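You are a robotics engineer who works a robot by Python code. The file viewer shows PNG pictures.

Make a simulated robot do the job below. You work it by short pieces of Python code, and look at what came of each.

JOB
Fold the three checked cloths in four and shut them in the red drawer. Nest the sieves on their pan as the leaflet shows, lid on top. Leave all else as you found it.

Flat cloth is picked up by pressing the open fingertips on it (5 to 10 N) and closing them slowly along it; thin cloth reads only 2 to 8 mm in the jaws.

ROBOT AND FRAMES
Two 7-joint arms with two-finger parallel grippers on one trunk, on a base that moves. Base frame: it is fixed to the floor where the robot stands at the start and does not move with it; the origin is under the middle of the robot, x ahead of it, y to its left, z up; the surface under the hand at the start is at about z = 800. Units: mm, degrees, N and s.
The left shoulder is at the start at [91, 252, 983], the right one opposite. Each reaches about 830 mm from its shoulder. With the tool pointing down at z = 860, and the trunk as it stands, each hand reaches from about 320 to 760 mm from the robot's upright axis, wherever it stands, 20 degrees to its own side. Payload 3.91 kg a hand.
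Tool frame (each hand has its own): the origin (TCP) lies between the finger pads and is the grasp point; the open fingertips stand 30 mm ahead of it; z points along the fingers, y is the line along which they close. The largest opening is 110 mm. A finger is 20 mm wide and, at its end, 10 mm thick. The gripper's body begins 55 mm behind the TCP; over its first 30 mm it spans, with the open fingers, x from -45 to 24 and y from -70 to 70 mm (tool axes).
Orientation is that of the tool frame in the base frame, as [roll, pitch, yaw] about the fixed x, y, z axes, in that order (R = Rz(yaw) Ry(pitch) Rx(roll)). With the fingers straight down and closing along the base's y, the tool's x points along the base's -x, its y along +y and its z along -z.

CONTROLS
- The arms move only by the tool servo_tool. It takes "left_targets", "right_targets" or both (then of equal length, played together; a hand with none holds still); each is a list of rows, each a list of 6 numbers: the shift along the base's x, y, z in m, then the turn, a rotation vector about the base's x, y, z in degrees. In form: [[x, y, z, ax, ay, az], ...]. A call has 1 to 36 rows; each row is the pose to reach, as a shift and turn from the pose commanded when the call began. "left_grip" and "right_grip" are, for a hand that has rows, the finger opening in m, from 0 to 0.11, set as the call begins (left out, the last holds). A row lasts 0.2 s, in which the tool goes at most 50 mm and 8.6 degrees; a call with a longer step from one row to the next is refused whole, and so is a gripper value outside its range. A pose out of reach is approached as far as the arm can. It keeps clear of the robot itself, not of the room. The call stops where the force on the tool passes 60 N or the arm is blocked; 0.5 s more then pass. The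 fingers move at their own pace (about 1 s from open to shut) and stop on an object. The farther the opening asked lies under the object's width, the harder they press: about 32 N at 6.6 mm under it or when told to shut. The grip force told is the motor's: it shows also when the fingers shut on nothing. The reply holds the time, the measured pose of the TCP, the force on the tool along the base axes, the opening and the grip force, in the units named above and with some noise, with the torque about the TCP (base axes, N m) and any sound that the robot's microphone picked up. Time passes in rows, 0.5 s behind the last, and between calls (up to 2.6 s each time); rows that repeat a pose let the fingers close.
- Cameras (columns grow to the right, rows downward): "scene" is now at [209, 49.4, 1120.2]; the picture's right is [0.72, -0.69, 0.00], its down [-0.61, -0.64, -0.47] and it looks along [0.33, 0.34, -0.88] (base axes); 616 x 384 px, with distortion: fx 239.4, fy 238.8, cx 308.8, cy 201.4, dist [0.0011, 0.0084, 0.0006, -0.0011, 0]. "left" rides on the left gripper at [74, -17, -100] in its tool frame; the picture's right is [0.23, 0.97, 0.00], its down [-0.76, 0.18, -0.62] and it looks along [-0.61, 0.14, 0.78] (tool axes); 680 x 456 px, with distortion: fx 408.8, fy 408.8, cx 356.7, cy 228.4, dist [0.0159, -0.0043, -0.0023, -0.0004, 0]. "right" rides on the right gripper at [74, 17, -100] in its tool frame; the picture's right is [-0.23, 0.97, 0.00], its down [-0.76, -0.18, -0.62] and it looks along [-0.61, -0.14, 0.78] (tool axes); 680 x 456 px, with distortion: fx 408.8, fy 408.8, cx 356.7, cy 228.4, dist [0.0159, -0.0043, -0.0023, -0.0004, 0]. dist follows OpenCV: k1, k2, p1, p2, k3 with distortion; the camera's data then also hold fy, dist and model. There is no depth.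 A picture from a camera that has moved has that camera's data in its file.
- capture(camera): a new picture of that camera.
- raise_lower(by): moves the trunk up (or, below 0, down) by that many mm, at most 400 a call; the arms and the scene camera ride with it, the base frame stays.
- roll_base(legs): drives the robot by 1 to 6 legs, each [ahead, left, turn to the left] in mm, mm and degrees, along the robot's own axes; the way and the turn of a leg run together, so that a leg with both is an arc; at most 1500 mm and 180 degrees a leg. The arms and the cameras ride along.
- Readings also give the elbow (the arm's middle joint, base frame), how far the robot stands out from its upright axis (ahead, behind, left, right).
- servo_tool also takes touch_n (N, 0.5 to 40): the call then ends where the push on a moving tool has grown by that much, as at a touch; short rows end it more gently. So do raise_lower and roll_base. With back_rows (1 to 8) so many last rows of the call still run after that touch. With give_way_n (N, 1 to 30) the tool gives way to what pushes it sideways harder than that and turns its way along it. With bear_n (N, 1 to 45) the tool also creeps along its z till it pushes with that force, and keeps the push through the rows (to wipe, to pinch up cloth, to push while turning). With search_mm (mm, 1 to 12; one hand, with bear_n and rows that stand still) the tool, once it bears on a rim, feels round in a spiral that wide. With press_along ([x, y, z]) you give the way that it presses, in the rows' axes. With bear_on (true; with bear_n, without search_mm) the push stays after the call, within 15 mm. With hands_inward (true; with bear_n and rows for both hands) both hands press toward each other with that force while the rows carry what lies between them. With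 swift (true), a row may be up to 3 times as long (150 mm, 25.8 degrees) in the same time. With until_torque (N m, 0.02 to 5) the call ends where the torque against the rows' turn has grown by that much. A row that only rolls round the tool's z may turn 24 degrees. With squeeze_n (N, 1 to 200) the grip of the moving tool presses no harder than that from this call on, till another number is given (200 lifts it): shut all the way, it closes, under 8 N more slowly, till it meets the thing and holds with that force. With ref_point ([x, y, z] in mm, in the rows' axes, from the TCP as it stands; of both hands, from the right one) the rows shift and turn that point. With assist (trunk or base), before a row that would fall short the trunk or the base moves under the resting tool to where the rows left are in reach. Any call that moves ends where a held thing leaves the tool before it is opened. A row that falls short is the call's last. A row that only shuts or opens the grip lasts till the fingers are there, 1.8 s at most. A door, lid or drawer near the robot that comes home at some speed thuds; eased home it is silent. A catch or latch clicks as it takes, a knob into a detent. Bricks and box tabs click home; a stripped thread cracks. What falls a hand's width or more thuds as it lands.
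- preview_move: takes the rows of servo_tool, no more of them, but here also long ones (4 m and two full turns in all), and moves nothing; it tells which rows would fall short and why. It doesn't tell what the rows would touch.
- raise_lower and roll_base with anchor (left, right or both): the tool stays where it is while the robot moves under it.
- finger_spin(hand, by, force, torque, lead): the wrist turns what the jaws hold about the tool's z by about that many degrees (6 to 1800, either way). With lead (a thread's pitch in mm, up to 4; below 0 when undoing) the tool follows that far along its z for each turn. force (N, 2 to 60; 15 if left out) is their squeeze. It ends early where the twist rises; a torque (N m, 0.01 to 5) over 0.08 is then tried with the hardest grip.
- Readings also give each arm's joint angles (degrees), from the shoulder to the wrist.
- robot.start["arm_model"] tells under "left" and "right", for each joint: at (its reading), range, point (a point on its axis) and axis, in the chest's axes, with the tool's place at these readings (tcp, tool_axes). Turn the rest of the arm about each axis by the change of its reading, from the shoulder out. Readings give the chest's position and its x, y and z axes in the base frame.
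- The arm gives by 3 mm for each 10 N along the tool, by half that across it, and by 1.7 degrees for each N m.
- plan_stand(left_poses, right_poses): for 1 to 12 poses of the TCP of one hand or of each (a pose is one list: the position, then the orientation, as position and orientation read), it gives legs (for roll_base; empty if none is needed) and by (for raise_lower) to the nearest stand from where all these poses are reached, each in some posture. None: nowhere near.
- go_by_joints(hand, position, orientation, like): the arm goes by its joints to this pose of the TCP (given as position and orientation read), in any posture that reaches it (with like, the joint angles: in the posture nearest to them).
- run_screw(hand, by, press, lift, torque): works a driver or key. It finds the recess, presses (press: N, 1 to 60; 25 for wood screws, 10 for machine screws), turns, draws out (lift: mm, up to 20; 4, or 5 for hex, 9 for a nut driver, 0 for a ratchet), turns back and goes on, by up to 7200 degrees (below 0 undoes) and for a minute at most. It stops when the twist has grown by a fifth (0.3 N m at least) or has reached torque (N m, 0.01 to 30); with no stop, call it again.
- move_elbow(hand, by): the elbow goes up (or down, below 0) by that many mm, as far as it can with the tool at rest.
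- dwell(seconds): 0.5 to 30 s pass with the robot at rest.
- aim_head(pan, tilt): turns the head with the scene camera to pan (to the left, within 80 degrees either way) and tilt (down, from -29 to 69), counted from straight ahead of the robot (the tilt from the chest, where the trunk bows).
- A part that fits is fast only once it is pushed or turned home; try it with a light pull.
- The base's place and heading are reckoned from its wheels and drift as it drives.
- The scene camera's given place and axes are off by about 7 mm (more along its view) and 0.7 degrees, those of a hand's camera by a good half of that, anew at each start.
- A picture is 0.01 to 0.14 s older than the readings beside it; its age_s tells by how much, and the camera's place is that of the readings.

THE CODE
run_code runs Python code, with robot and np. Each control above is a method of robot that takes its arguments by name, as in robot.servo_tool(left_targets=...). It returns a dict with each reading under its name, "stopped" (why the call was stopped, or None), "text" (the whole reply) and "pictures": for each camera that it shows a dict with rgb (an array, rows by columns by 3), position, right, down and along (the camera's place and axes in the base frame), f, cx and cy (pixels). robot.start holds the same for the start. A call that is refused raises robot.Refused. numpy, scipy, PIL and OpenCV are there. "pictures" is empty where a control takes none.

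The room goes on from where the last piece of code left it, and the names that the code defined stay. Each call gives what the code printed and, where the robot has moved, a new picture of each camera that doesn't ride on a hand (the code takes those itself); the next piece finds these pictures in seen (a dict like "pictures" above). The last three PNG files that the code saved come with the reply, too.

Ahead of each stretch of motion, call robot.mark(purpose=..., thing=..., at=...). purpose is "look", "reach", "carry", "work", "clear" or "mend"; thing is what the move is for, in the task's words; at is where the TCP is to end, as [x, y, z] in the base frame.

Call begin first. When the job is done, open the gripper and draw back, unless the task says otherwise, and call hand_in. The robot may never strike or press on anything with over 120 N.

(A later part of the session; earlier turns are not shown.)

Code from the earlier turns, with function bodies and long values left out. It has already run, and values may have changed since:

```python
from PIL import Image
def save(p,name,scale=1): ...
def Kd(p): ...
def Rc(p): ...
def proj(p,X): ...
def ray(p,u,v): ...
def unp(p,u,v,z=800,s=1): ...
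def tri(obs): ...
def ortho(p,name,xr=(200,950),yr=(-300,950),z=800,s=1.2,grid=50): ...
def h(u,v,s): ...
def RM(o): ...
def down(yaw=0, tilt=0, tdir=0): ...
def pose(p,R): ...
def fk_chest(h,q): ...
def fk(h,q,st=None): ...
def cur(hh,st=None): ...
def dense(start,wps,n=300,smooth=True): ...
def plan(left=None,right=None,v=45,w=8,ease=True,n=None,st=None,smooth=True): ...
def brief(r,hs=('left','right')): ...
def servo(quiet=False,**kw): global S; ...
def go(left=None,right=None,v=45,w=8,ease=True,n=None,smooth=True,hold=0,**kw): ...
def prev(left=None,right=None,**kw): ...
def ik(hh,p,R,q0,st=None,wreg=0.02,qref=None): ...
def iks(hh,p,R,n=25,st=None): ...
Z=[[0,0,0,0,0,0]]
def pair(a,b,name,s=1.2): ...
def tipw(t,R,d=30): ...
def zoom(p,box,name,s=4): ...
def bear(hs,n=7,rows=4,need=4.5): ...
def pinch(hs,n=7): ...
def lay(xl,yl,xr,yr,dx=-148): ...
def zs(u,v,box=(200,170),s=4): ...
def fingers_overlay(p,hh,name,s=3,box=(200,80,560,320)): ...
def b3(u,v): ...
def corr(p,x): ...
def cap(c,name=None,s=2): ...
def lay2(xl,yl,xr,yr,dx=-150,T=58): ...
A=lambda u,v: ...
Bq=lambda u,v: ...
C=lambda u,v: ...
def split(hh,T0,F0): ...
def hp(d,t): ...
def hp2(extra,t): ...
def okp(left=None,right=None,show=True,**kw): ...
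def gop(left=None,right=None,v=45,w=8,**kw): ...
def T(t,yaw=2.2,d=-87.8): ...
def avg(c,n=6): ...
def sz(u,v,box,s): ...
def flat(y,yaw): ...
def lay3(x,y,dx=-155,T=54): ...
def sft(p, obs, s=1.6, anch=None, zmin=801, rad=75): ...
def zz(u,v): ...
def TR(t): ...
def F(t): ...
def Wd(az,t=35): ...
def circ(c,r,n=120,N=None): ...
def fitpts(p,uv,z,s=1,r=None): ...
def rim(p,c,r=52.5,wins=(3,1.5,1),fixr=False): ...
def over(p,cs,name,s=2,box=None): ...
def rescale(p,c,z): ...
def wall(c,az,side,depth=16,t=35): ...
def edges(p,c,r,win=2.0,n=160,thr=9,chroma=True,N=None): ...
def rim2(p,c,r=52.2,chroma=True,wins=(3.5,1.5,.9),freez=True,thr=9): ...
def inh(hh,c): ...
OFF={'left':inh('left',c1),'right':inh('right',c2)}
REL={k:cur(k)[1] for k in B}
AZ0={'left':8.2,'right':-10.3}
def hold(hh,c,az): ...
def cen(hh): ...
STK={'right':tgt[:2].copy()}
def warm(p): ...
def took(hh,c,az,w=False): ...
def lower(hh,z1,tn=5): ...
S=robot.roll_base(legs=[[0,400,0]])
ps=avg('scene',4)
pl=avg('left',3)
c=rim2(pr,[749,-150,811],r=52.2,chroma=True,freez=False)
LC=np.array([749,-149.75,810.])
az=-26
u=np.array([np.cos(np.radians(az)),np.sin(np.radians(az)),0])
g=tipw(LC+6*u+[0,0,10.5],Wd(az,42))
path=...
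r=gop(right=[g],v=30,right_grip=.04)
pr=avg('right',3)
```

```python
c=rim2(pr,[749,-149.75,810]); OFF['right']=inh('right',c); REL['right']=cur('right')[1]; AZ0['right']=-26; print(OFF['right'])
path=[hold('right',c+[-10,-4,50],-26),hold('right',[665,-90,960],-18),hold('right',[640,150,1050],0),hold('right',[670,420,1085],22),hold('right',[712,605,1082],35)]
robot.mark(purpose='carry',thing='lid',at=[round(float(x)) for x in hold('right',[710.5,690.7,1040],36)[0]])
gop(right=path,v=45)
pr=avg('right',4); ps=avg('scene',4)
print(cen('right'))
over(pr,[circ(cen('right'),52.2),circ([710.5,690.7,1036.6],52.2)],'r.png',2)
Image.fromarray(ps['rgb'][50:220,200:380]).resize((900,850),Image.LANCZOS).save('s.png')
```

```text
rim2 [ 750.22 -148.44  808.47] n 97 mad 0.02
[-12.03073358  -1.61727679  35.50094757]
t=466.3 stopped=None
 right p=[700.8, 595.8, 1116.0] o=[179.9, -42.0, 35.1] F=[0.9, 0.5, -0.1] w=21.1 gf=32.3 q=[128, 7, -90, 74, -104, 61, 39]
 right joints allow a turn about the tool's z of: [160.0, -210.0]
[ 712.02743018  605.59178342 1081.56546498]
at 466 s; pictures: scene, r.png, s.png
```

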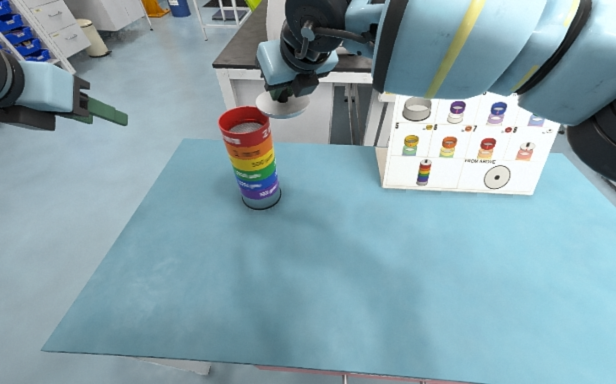

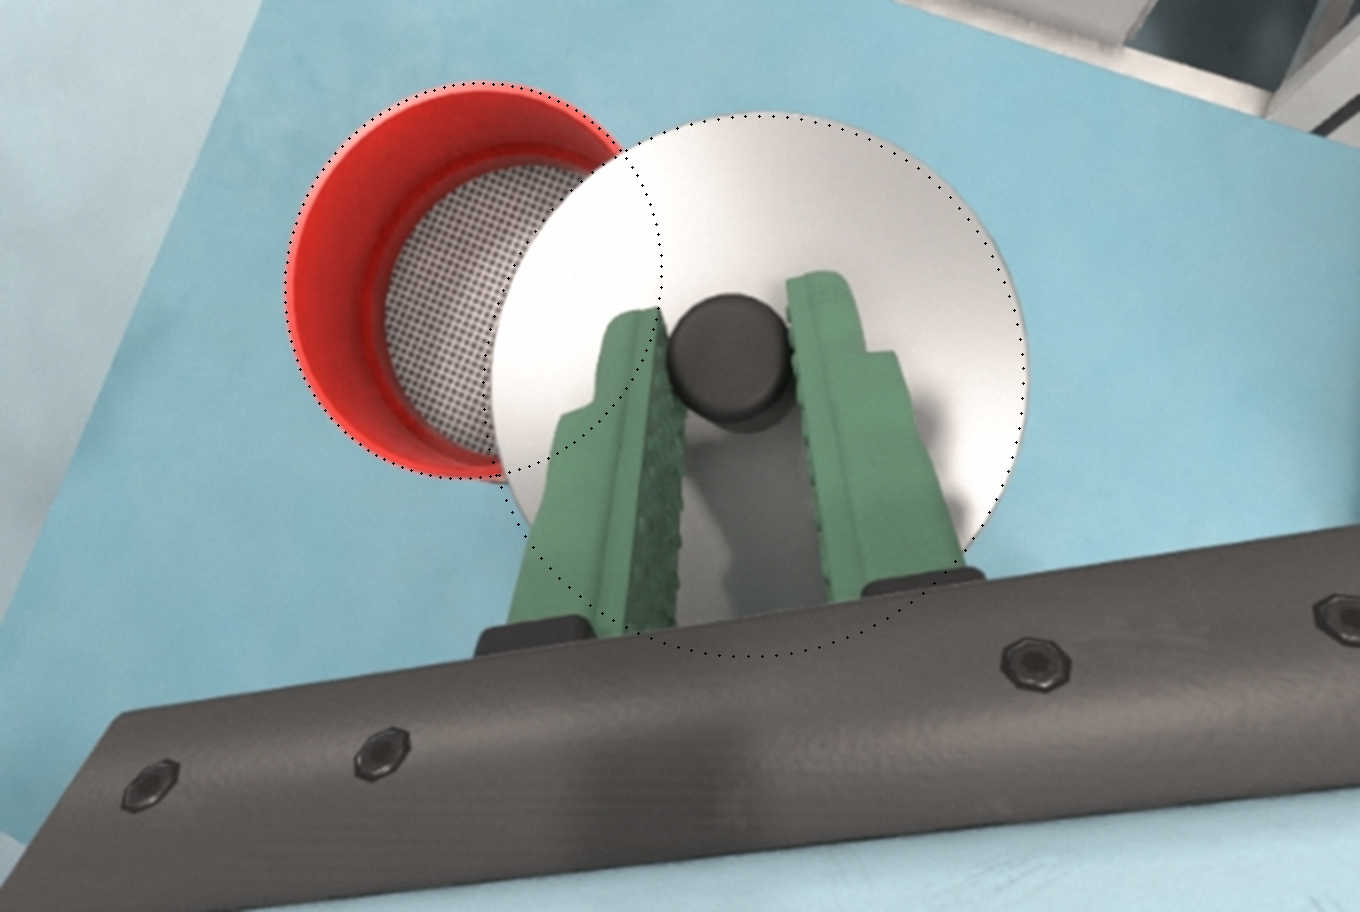

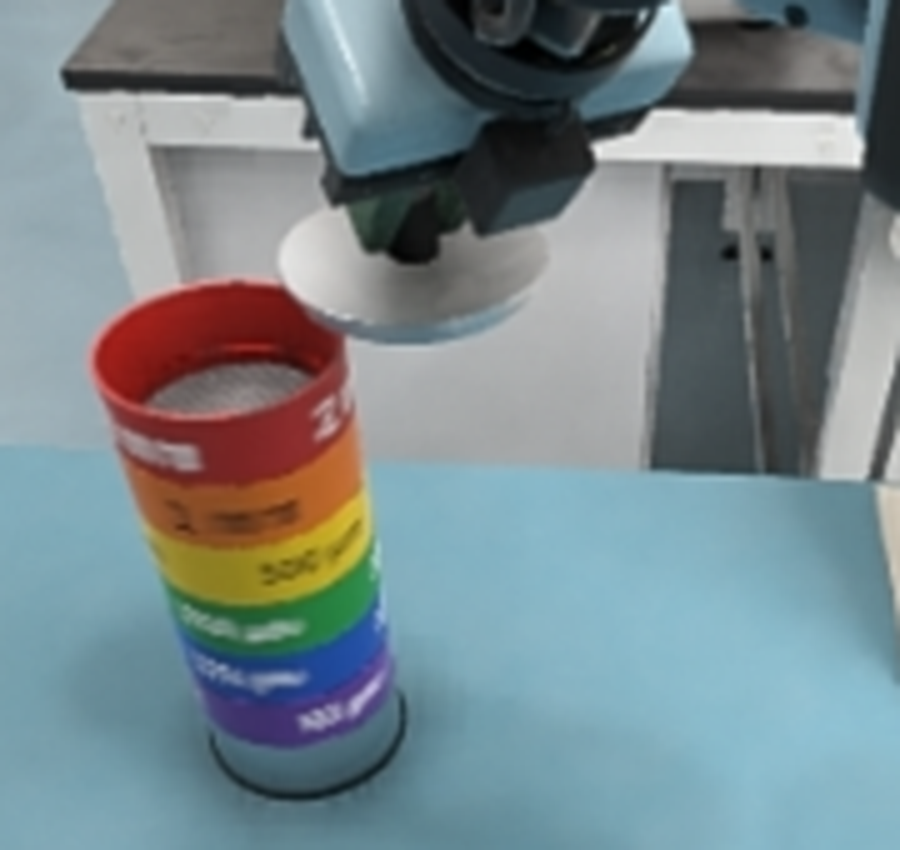

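```python
print(np.array(pr['position']), cur('right')[0])
r0=robot.capture(camera='right'); print({k:r0[k] for k in r0 if k.startswith('right_') and ('position' in k or 'orient' in k)})
cl=rim2(pr,cen('right')+[.6,-.6,0]); cl2=rim2(pr,cen('right')+[.6,-.6,0],chroma=False)
cr=rim2(pr,[710.5,690.7,1036.6]); cr2=rim2(pr,[710.5,690.7,1036.6],freez=False)
print('in hand',inh('right',cl),OFF['right'])
over(pr,[circ(cl,52.2),circ(cr,52.2)],'r.png',3,(120,20,540,340))
```

```text
[ 700.28976921  579.27619182 1237.43655784] [ 700.8  595.8 1116. ]
{}
rim2 [ 713.28  604.98 1081.64] n 31 mad 0.08
rim2 [ 713.68  605.31 1080.02] n 116 mad 0.10
rim2 [ 710.91  690.45 1037.11] n 109 mad 0.08
rim2 [ 710.95  690.88 1036.6 ] n 109 mad 0.09
in hand [-11.47939543  -0.39492792  35.89285583] [-12.03073358  -1.61727679  35.50094757]
at 466 s; pictures: r.png
```

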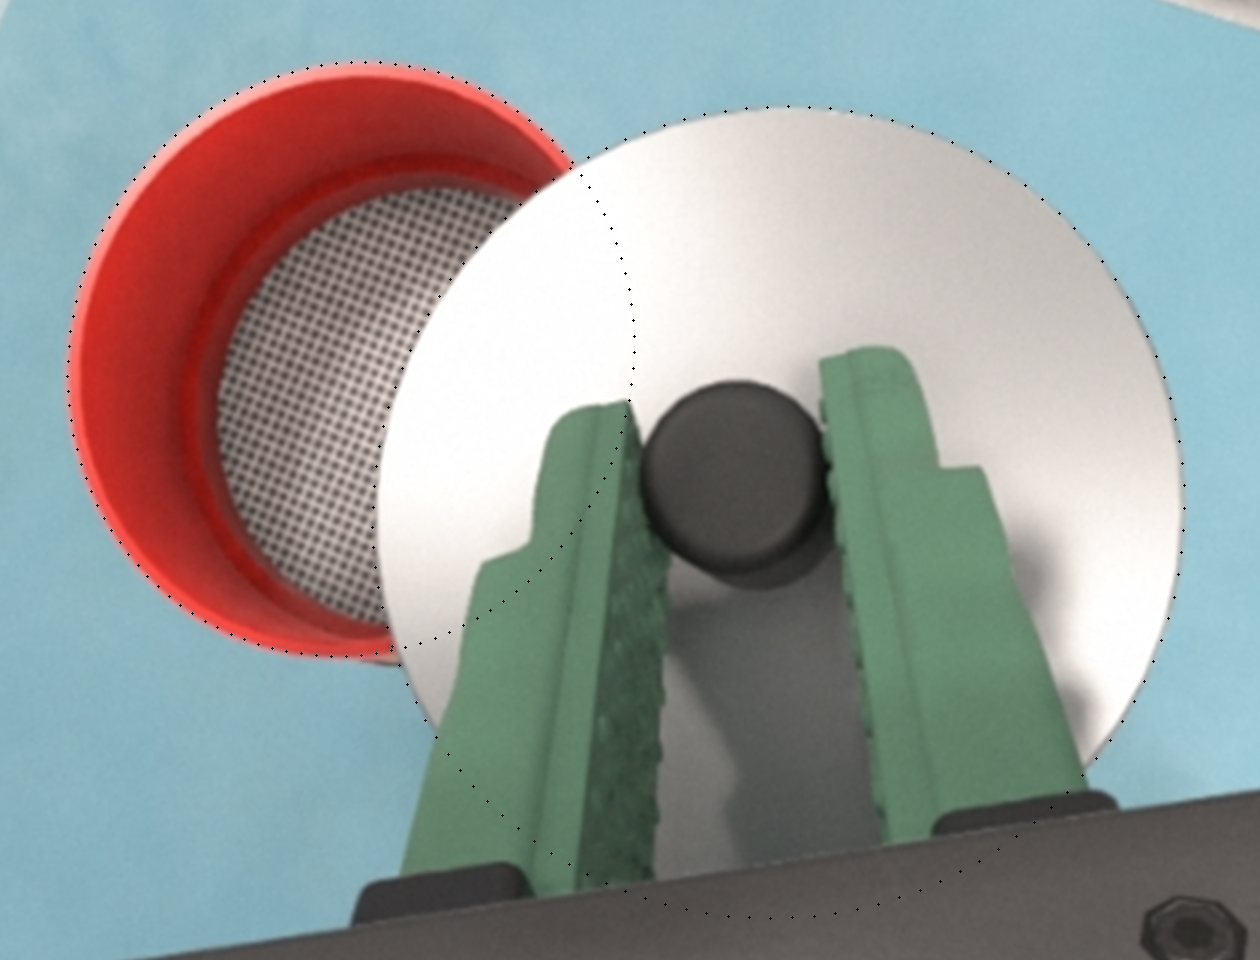

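```python
cl=np.array([713.45,605.1,1081.]); OFF['right']=inh('right',cl); STK['right']=np.array([710.9,690.6])
robot.mark(purpose='carry',thing='lid',at=[round(float(x)) for x in hold('right',[710.9,690.6,1040],35)[0]])
gop(right=[hold('right',[711,680,1072],35),hold('right',[710.9,690.6,1053],35)],v=25,quiet=True)
print(cen('right'),S['right_force'])
lower('right',1030)
pr=avg('right',3); ps=avg('scene',4); pl=avg('left',4)
save(pr,'r.png',1.5)
Image.fromarray(ps['rgb'][50:220,180:340]).resize((800,850),Image.LANCZOS).save('s.png')
Image.fromarray(pl['rgb'][0:240,440:680]).resize((960,960),Image.LANCZOS).save('l.png')
```

```text
[ 710.95  690.3  1053.5 ] [0.7, 0.5, -0.1]
t=469.8 stopped=stopped in row 7 (right hand): the force on the tool changed by as much as was asked; the commanded pose now lies on the row's line, as far along as the tool got
 right p=[698.7, 680.8, 1073.8] o=[-179.9, -42.1, 35.0] F=[0.7, 0.6, 1.7] w=21.1 gf=32.2 q=[124, -8, -92, 60, -107, 57, 40]
 right joints allow a turn about the tool's z of: [150.0, -210.0] | stopped in row 7 (right hand): the force on the tool changed by as much as was asked; the commanded pose now lies on the row's line, as far along as the tool got
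rim centre now [ 711.3  690.2 1038.8] F [0.7, 0.6, 1.7] T [-0.07, 0.25, 0.0] stopped True
at 470 s; pictures: scene, r.png, s.png, l.png
```

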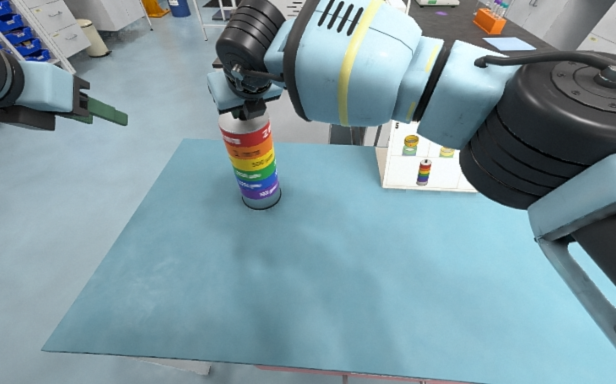

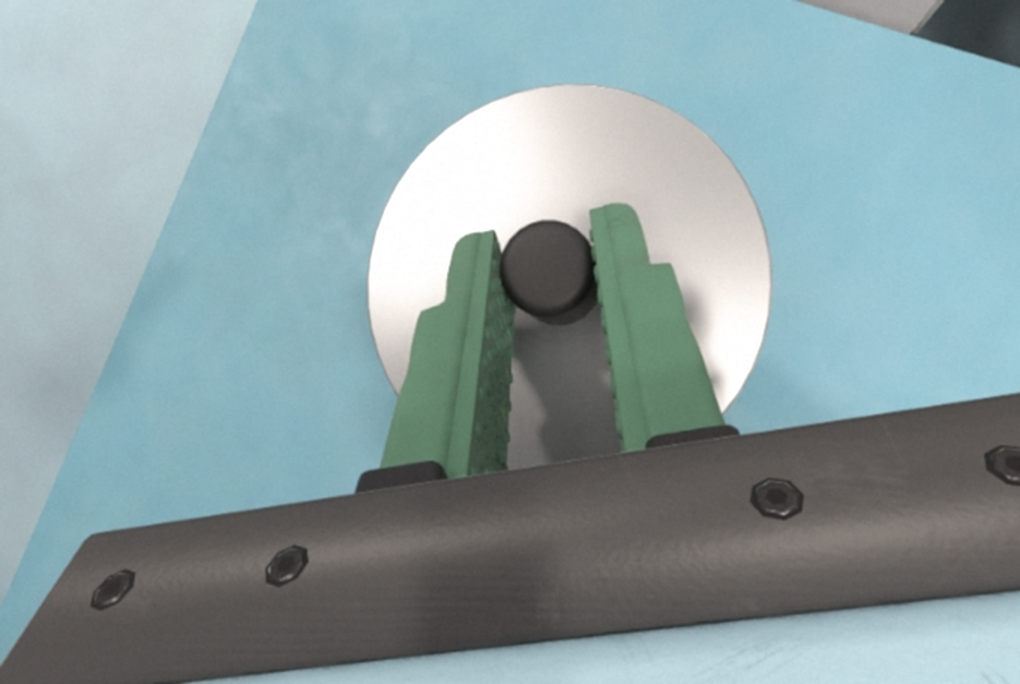

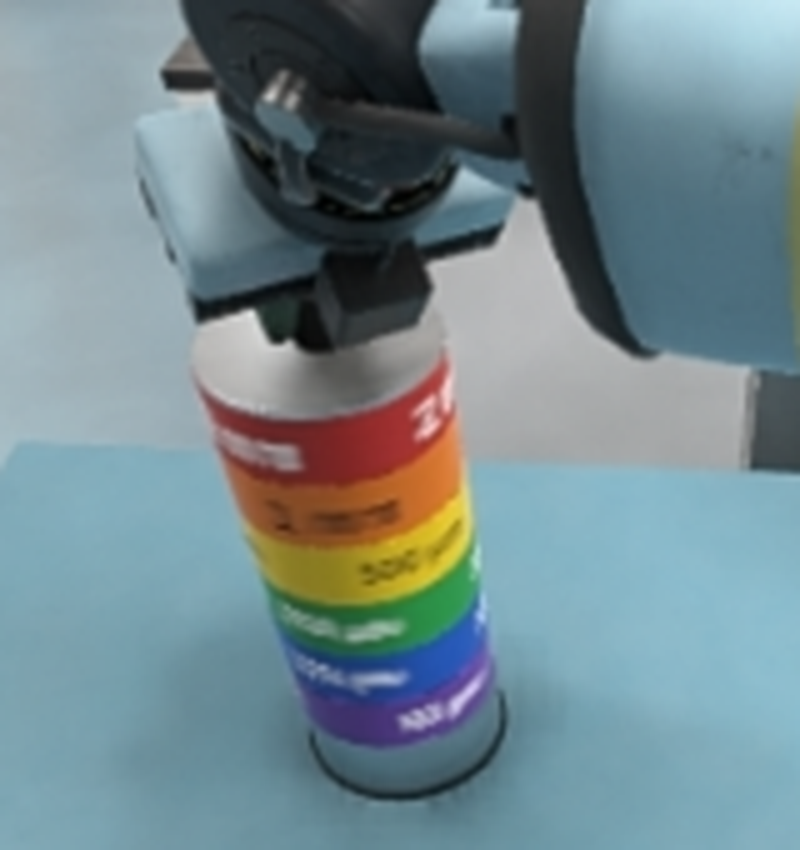

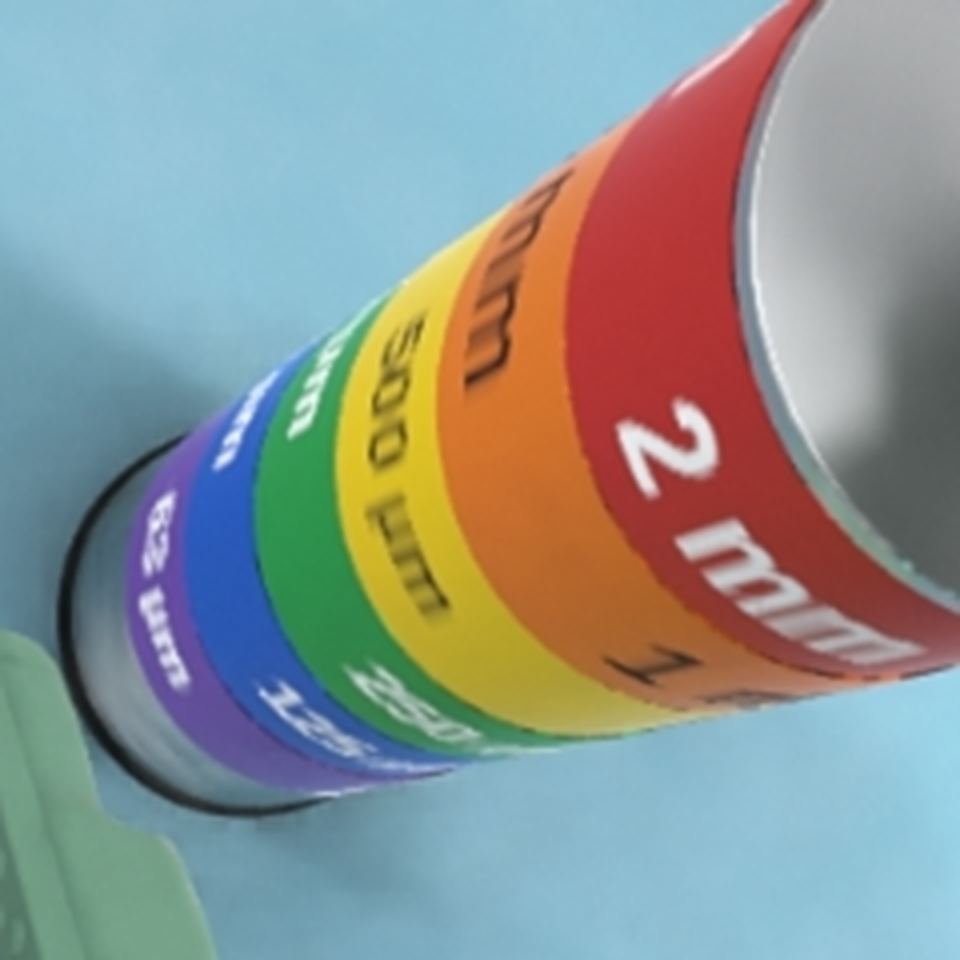

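```python
robot.mark(purpose='work',thing='lid',at=[699,681,1071])
z0=S['right_position'][2]
r=servo(right_targets=Z*4,bear_n=15,press_along=[0,0,-1])
print(r['text'][:900]); print(z0,cen('right'))
pl=avg('left',4); Image.fromarray(pl['rgb'][0:240,440:680]).resize((960,960),Image.LANCZOS).save('l.png')
```

```text
t=470.8 stopped=None
 right p=[698.5, 680.8, 1073.7] o=[180.0, -42.4, 35.0] F=[2.3, 1.4, 13.4] w=21.1 gf=32.0 q=[123, -8, -92, 60, -108, 57, 41]
 right joints allow a turn about the tool's z of: [150.0, -210.0]
time_s: 470.8
left_position: [579.9, 884.6, 1112.6]
left_orientation: [-179.6, -40.1, 0.1]
left_force: [-0.4, -1.9, 0.9]
left_mean force: [-0.34, -1.77, 0.88]
left_wrist_torque: [0.19, 0.05, 0.12]
left_grip_width: 49.8
left_gripper_force: 0.0
left_joint angles: [151.7, 74.8, -112.0, 120.5, 75.6, -68.9, -131.8]
left_elbow: [219.9, 1074.0, 1212.8]
right_position: [698.5, 680.8, 1073.7]
right_orientation: [180.0, -42.4, 35.0]
right_force: [2.3, 1.4, 13.4]
right_mean force: [1.99, 1.17, 10.31]
right_wrist_torque: [-0.16, 0.24, -0.05]
right_grip_width: 21.1
right_gripper_force: 32.0
right_joint angles: [123.4, -7.8, -91.8, 59.8, -107.5, 57.2, 40.8]
right_elbow: [453.1, 334.0, 1200.0]
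right joints allow a turn about the tool's z of: [150.0, -210.0]
trunk travel left (down, up): [-416.0, 98.0]
robot x, y, heading: [70.5, 506.9, 0.8]
stands out: [660.0, 280.0, 640.0, 310.0]
chest position: [109.
1073.8 [ 711.32914764  690.26979297 1038.81091157]
at 471 s; pictures: scene, l.png
```

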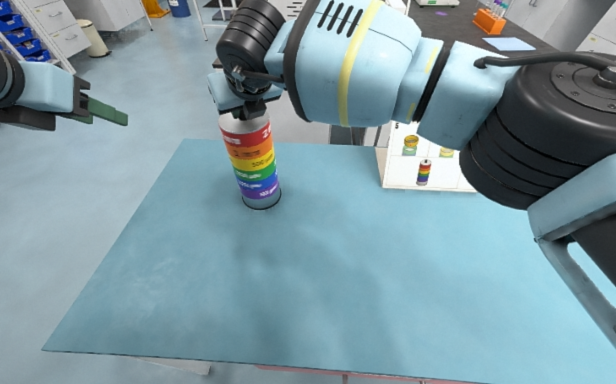

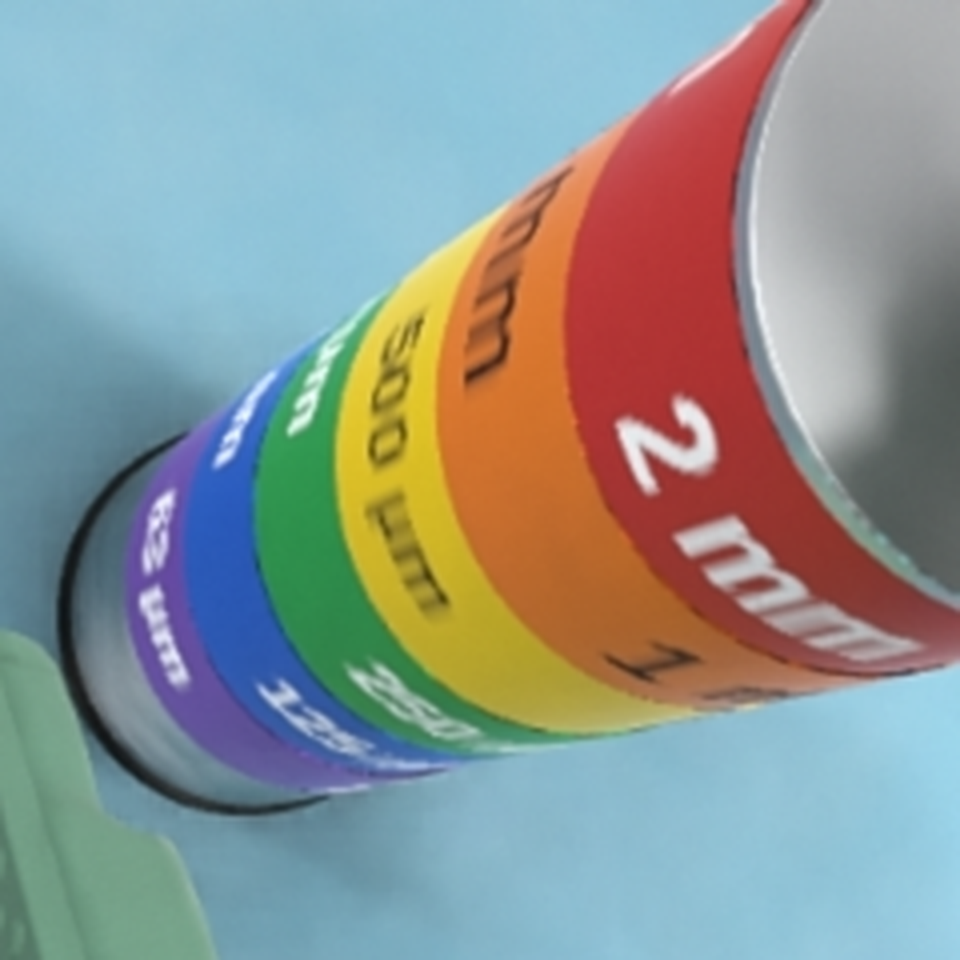

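```python
end=tipw([590,400,1090],Wd(8,42))
robot.mark(purpose='clear',thing='lid',at=[round(float(x)) for x in end[0]])
servo(quiet=True,right_targets=[[0]*6,[0,0,.006,0,0,0],[-.012,-.009,.035,0,0,0]],right_grip=.05)
pr0=avg('right',3)
gop(right=[tipw([650,610,1115],Wd(28,42)),end])
ps=avg('scene',6); pl=avg('left',4)
save(ps,'s.png',2); save(pr0,'r.png',1.2)
Image.fromarray(pl['rgb'][0:240,440:680]).resize((840,840),Image.LANCZOS).save('l.png')
```

```text
t=475.5 stopped=None
 right p=[570.1, 397.1, 1111.6] o=[179.7, -42.2, 8.3] F=[0.6, 0.9, 1.2] w=50.0 gf=0.0 q=[136, 38, -93, 125, -113, 82, 82]
 right joints allow a turn about the tool's z of: [110.0, -260.0]
at 475 s; pictures: scene, s.png, r.png, l.png
```

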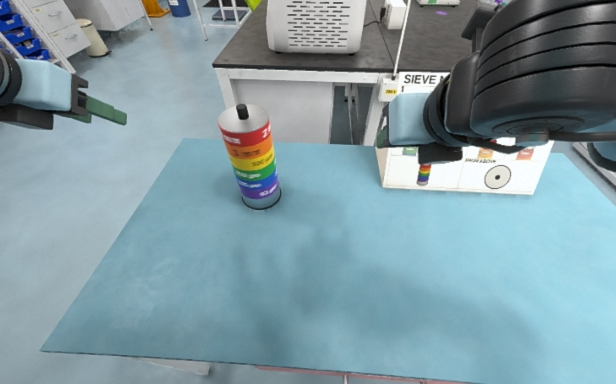

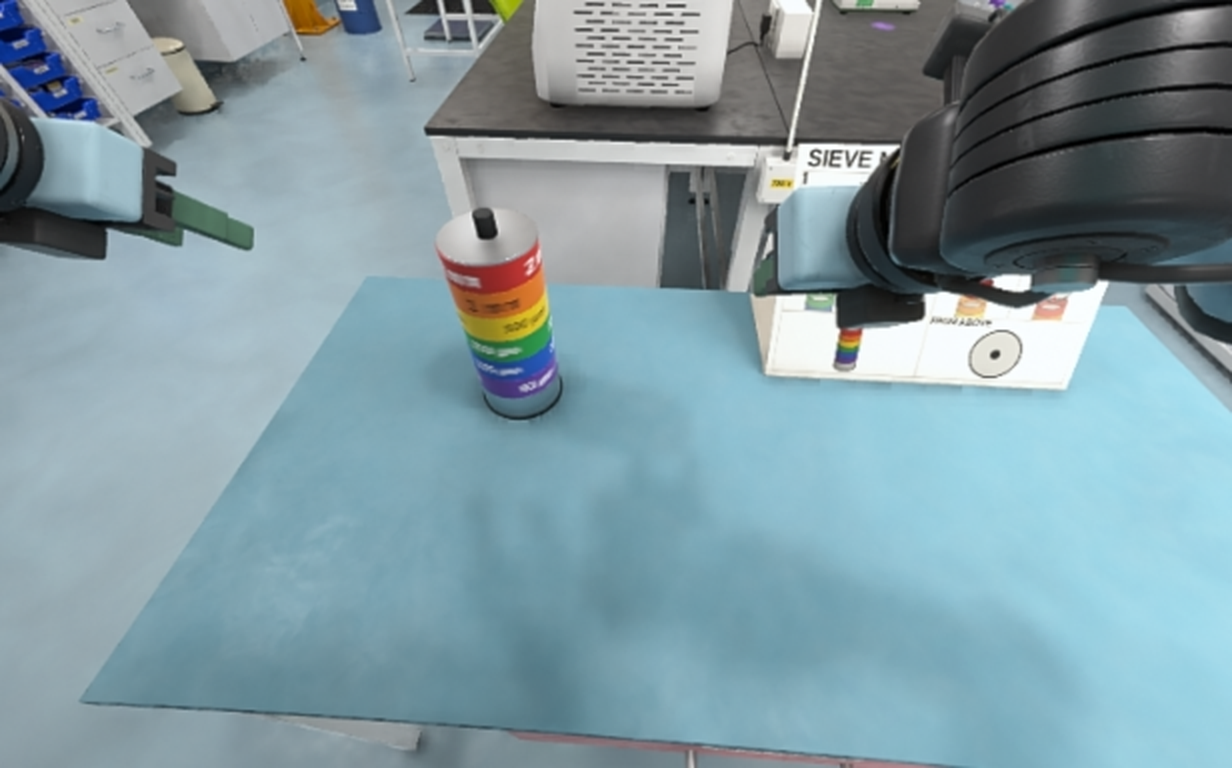

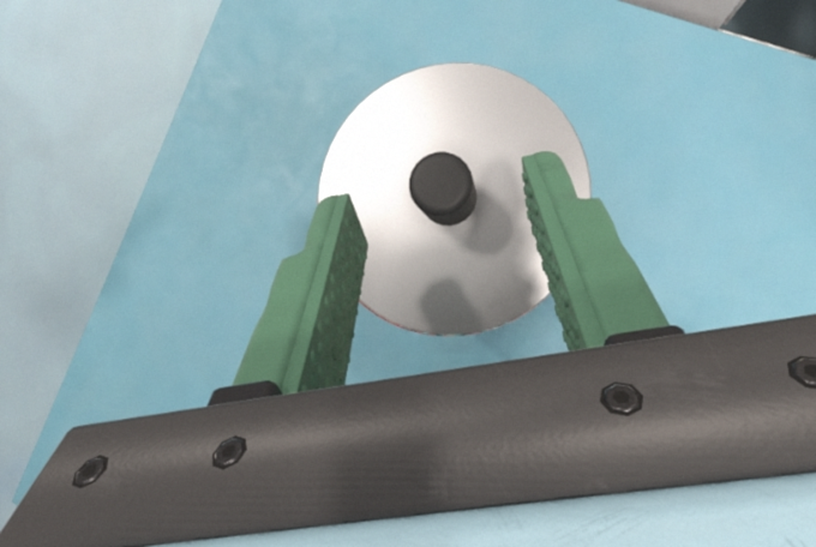

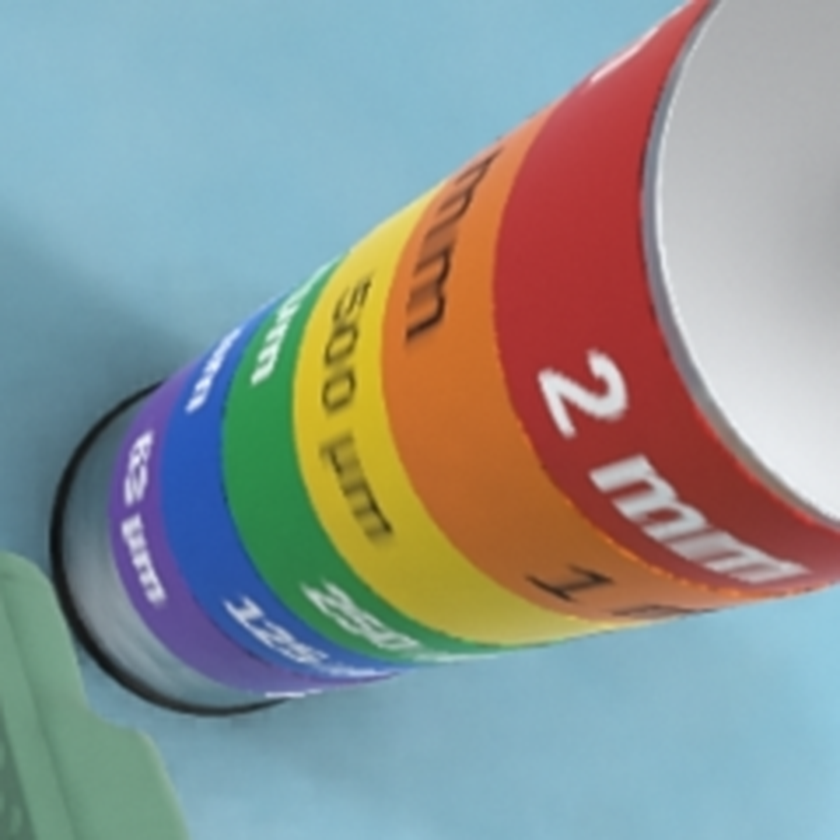

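Request:
hand_in()

```text
Handed in.
```

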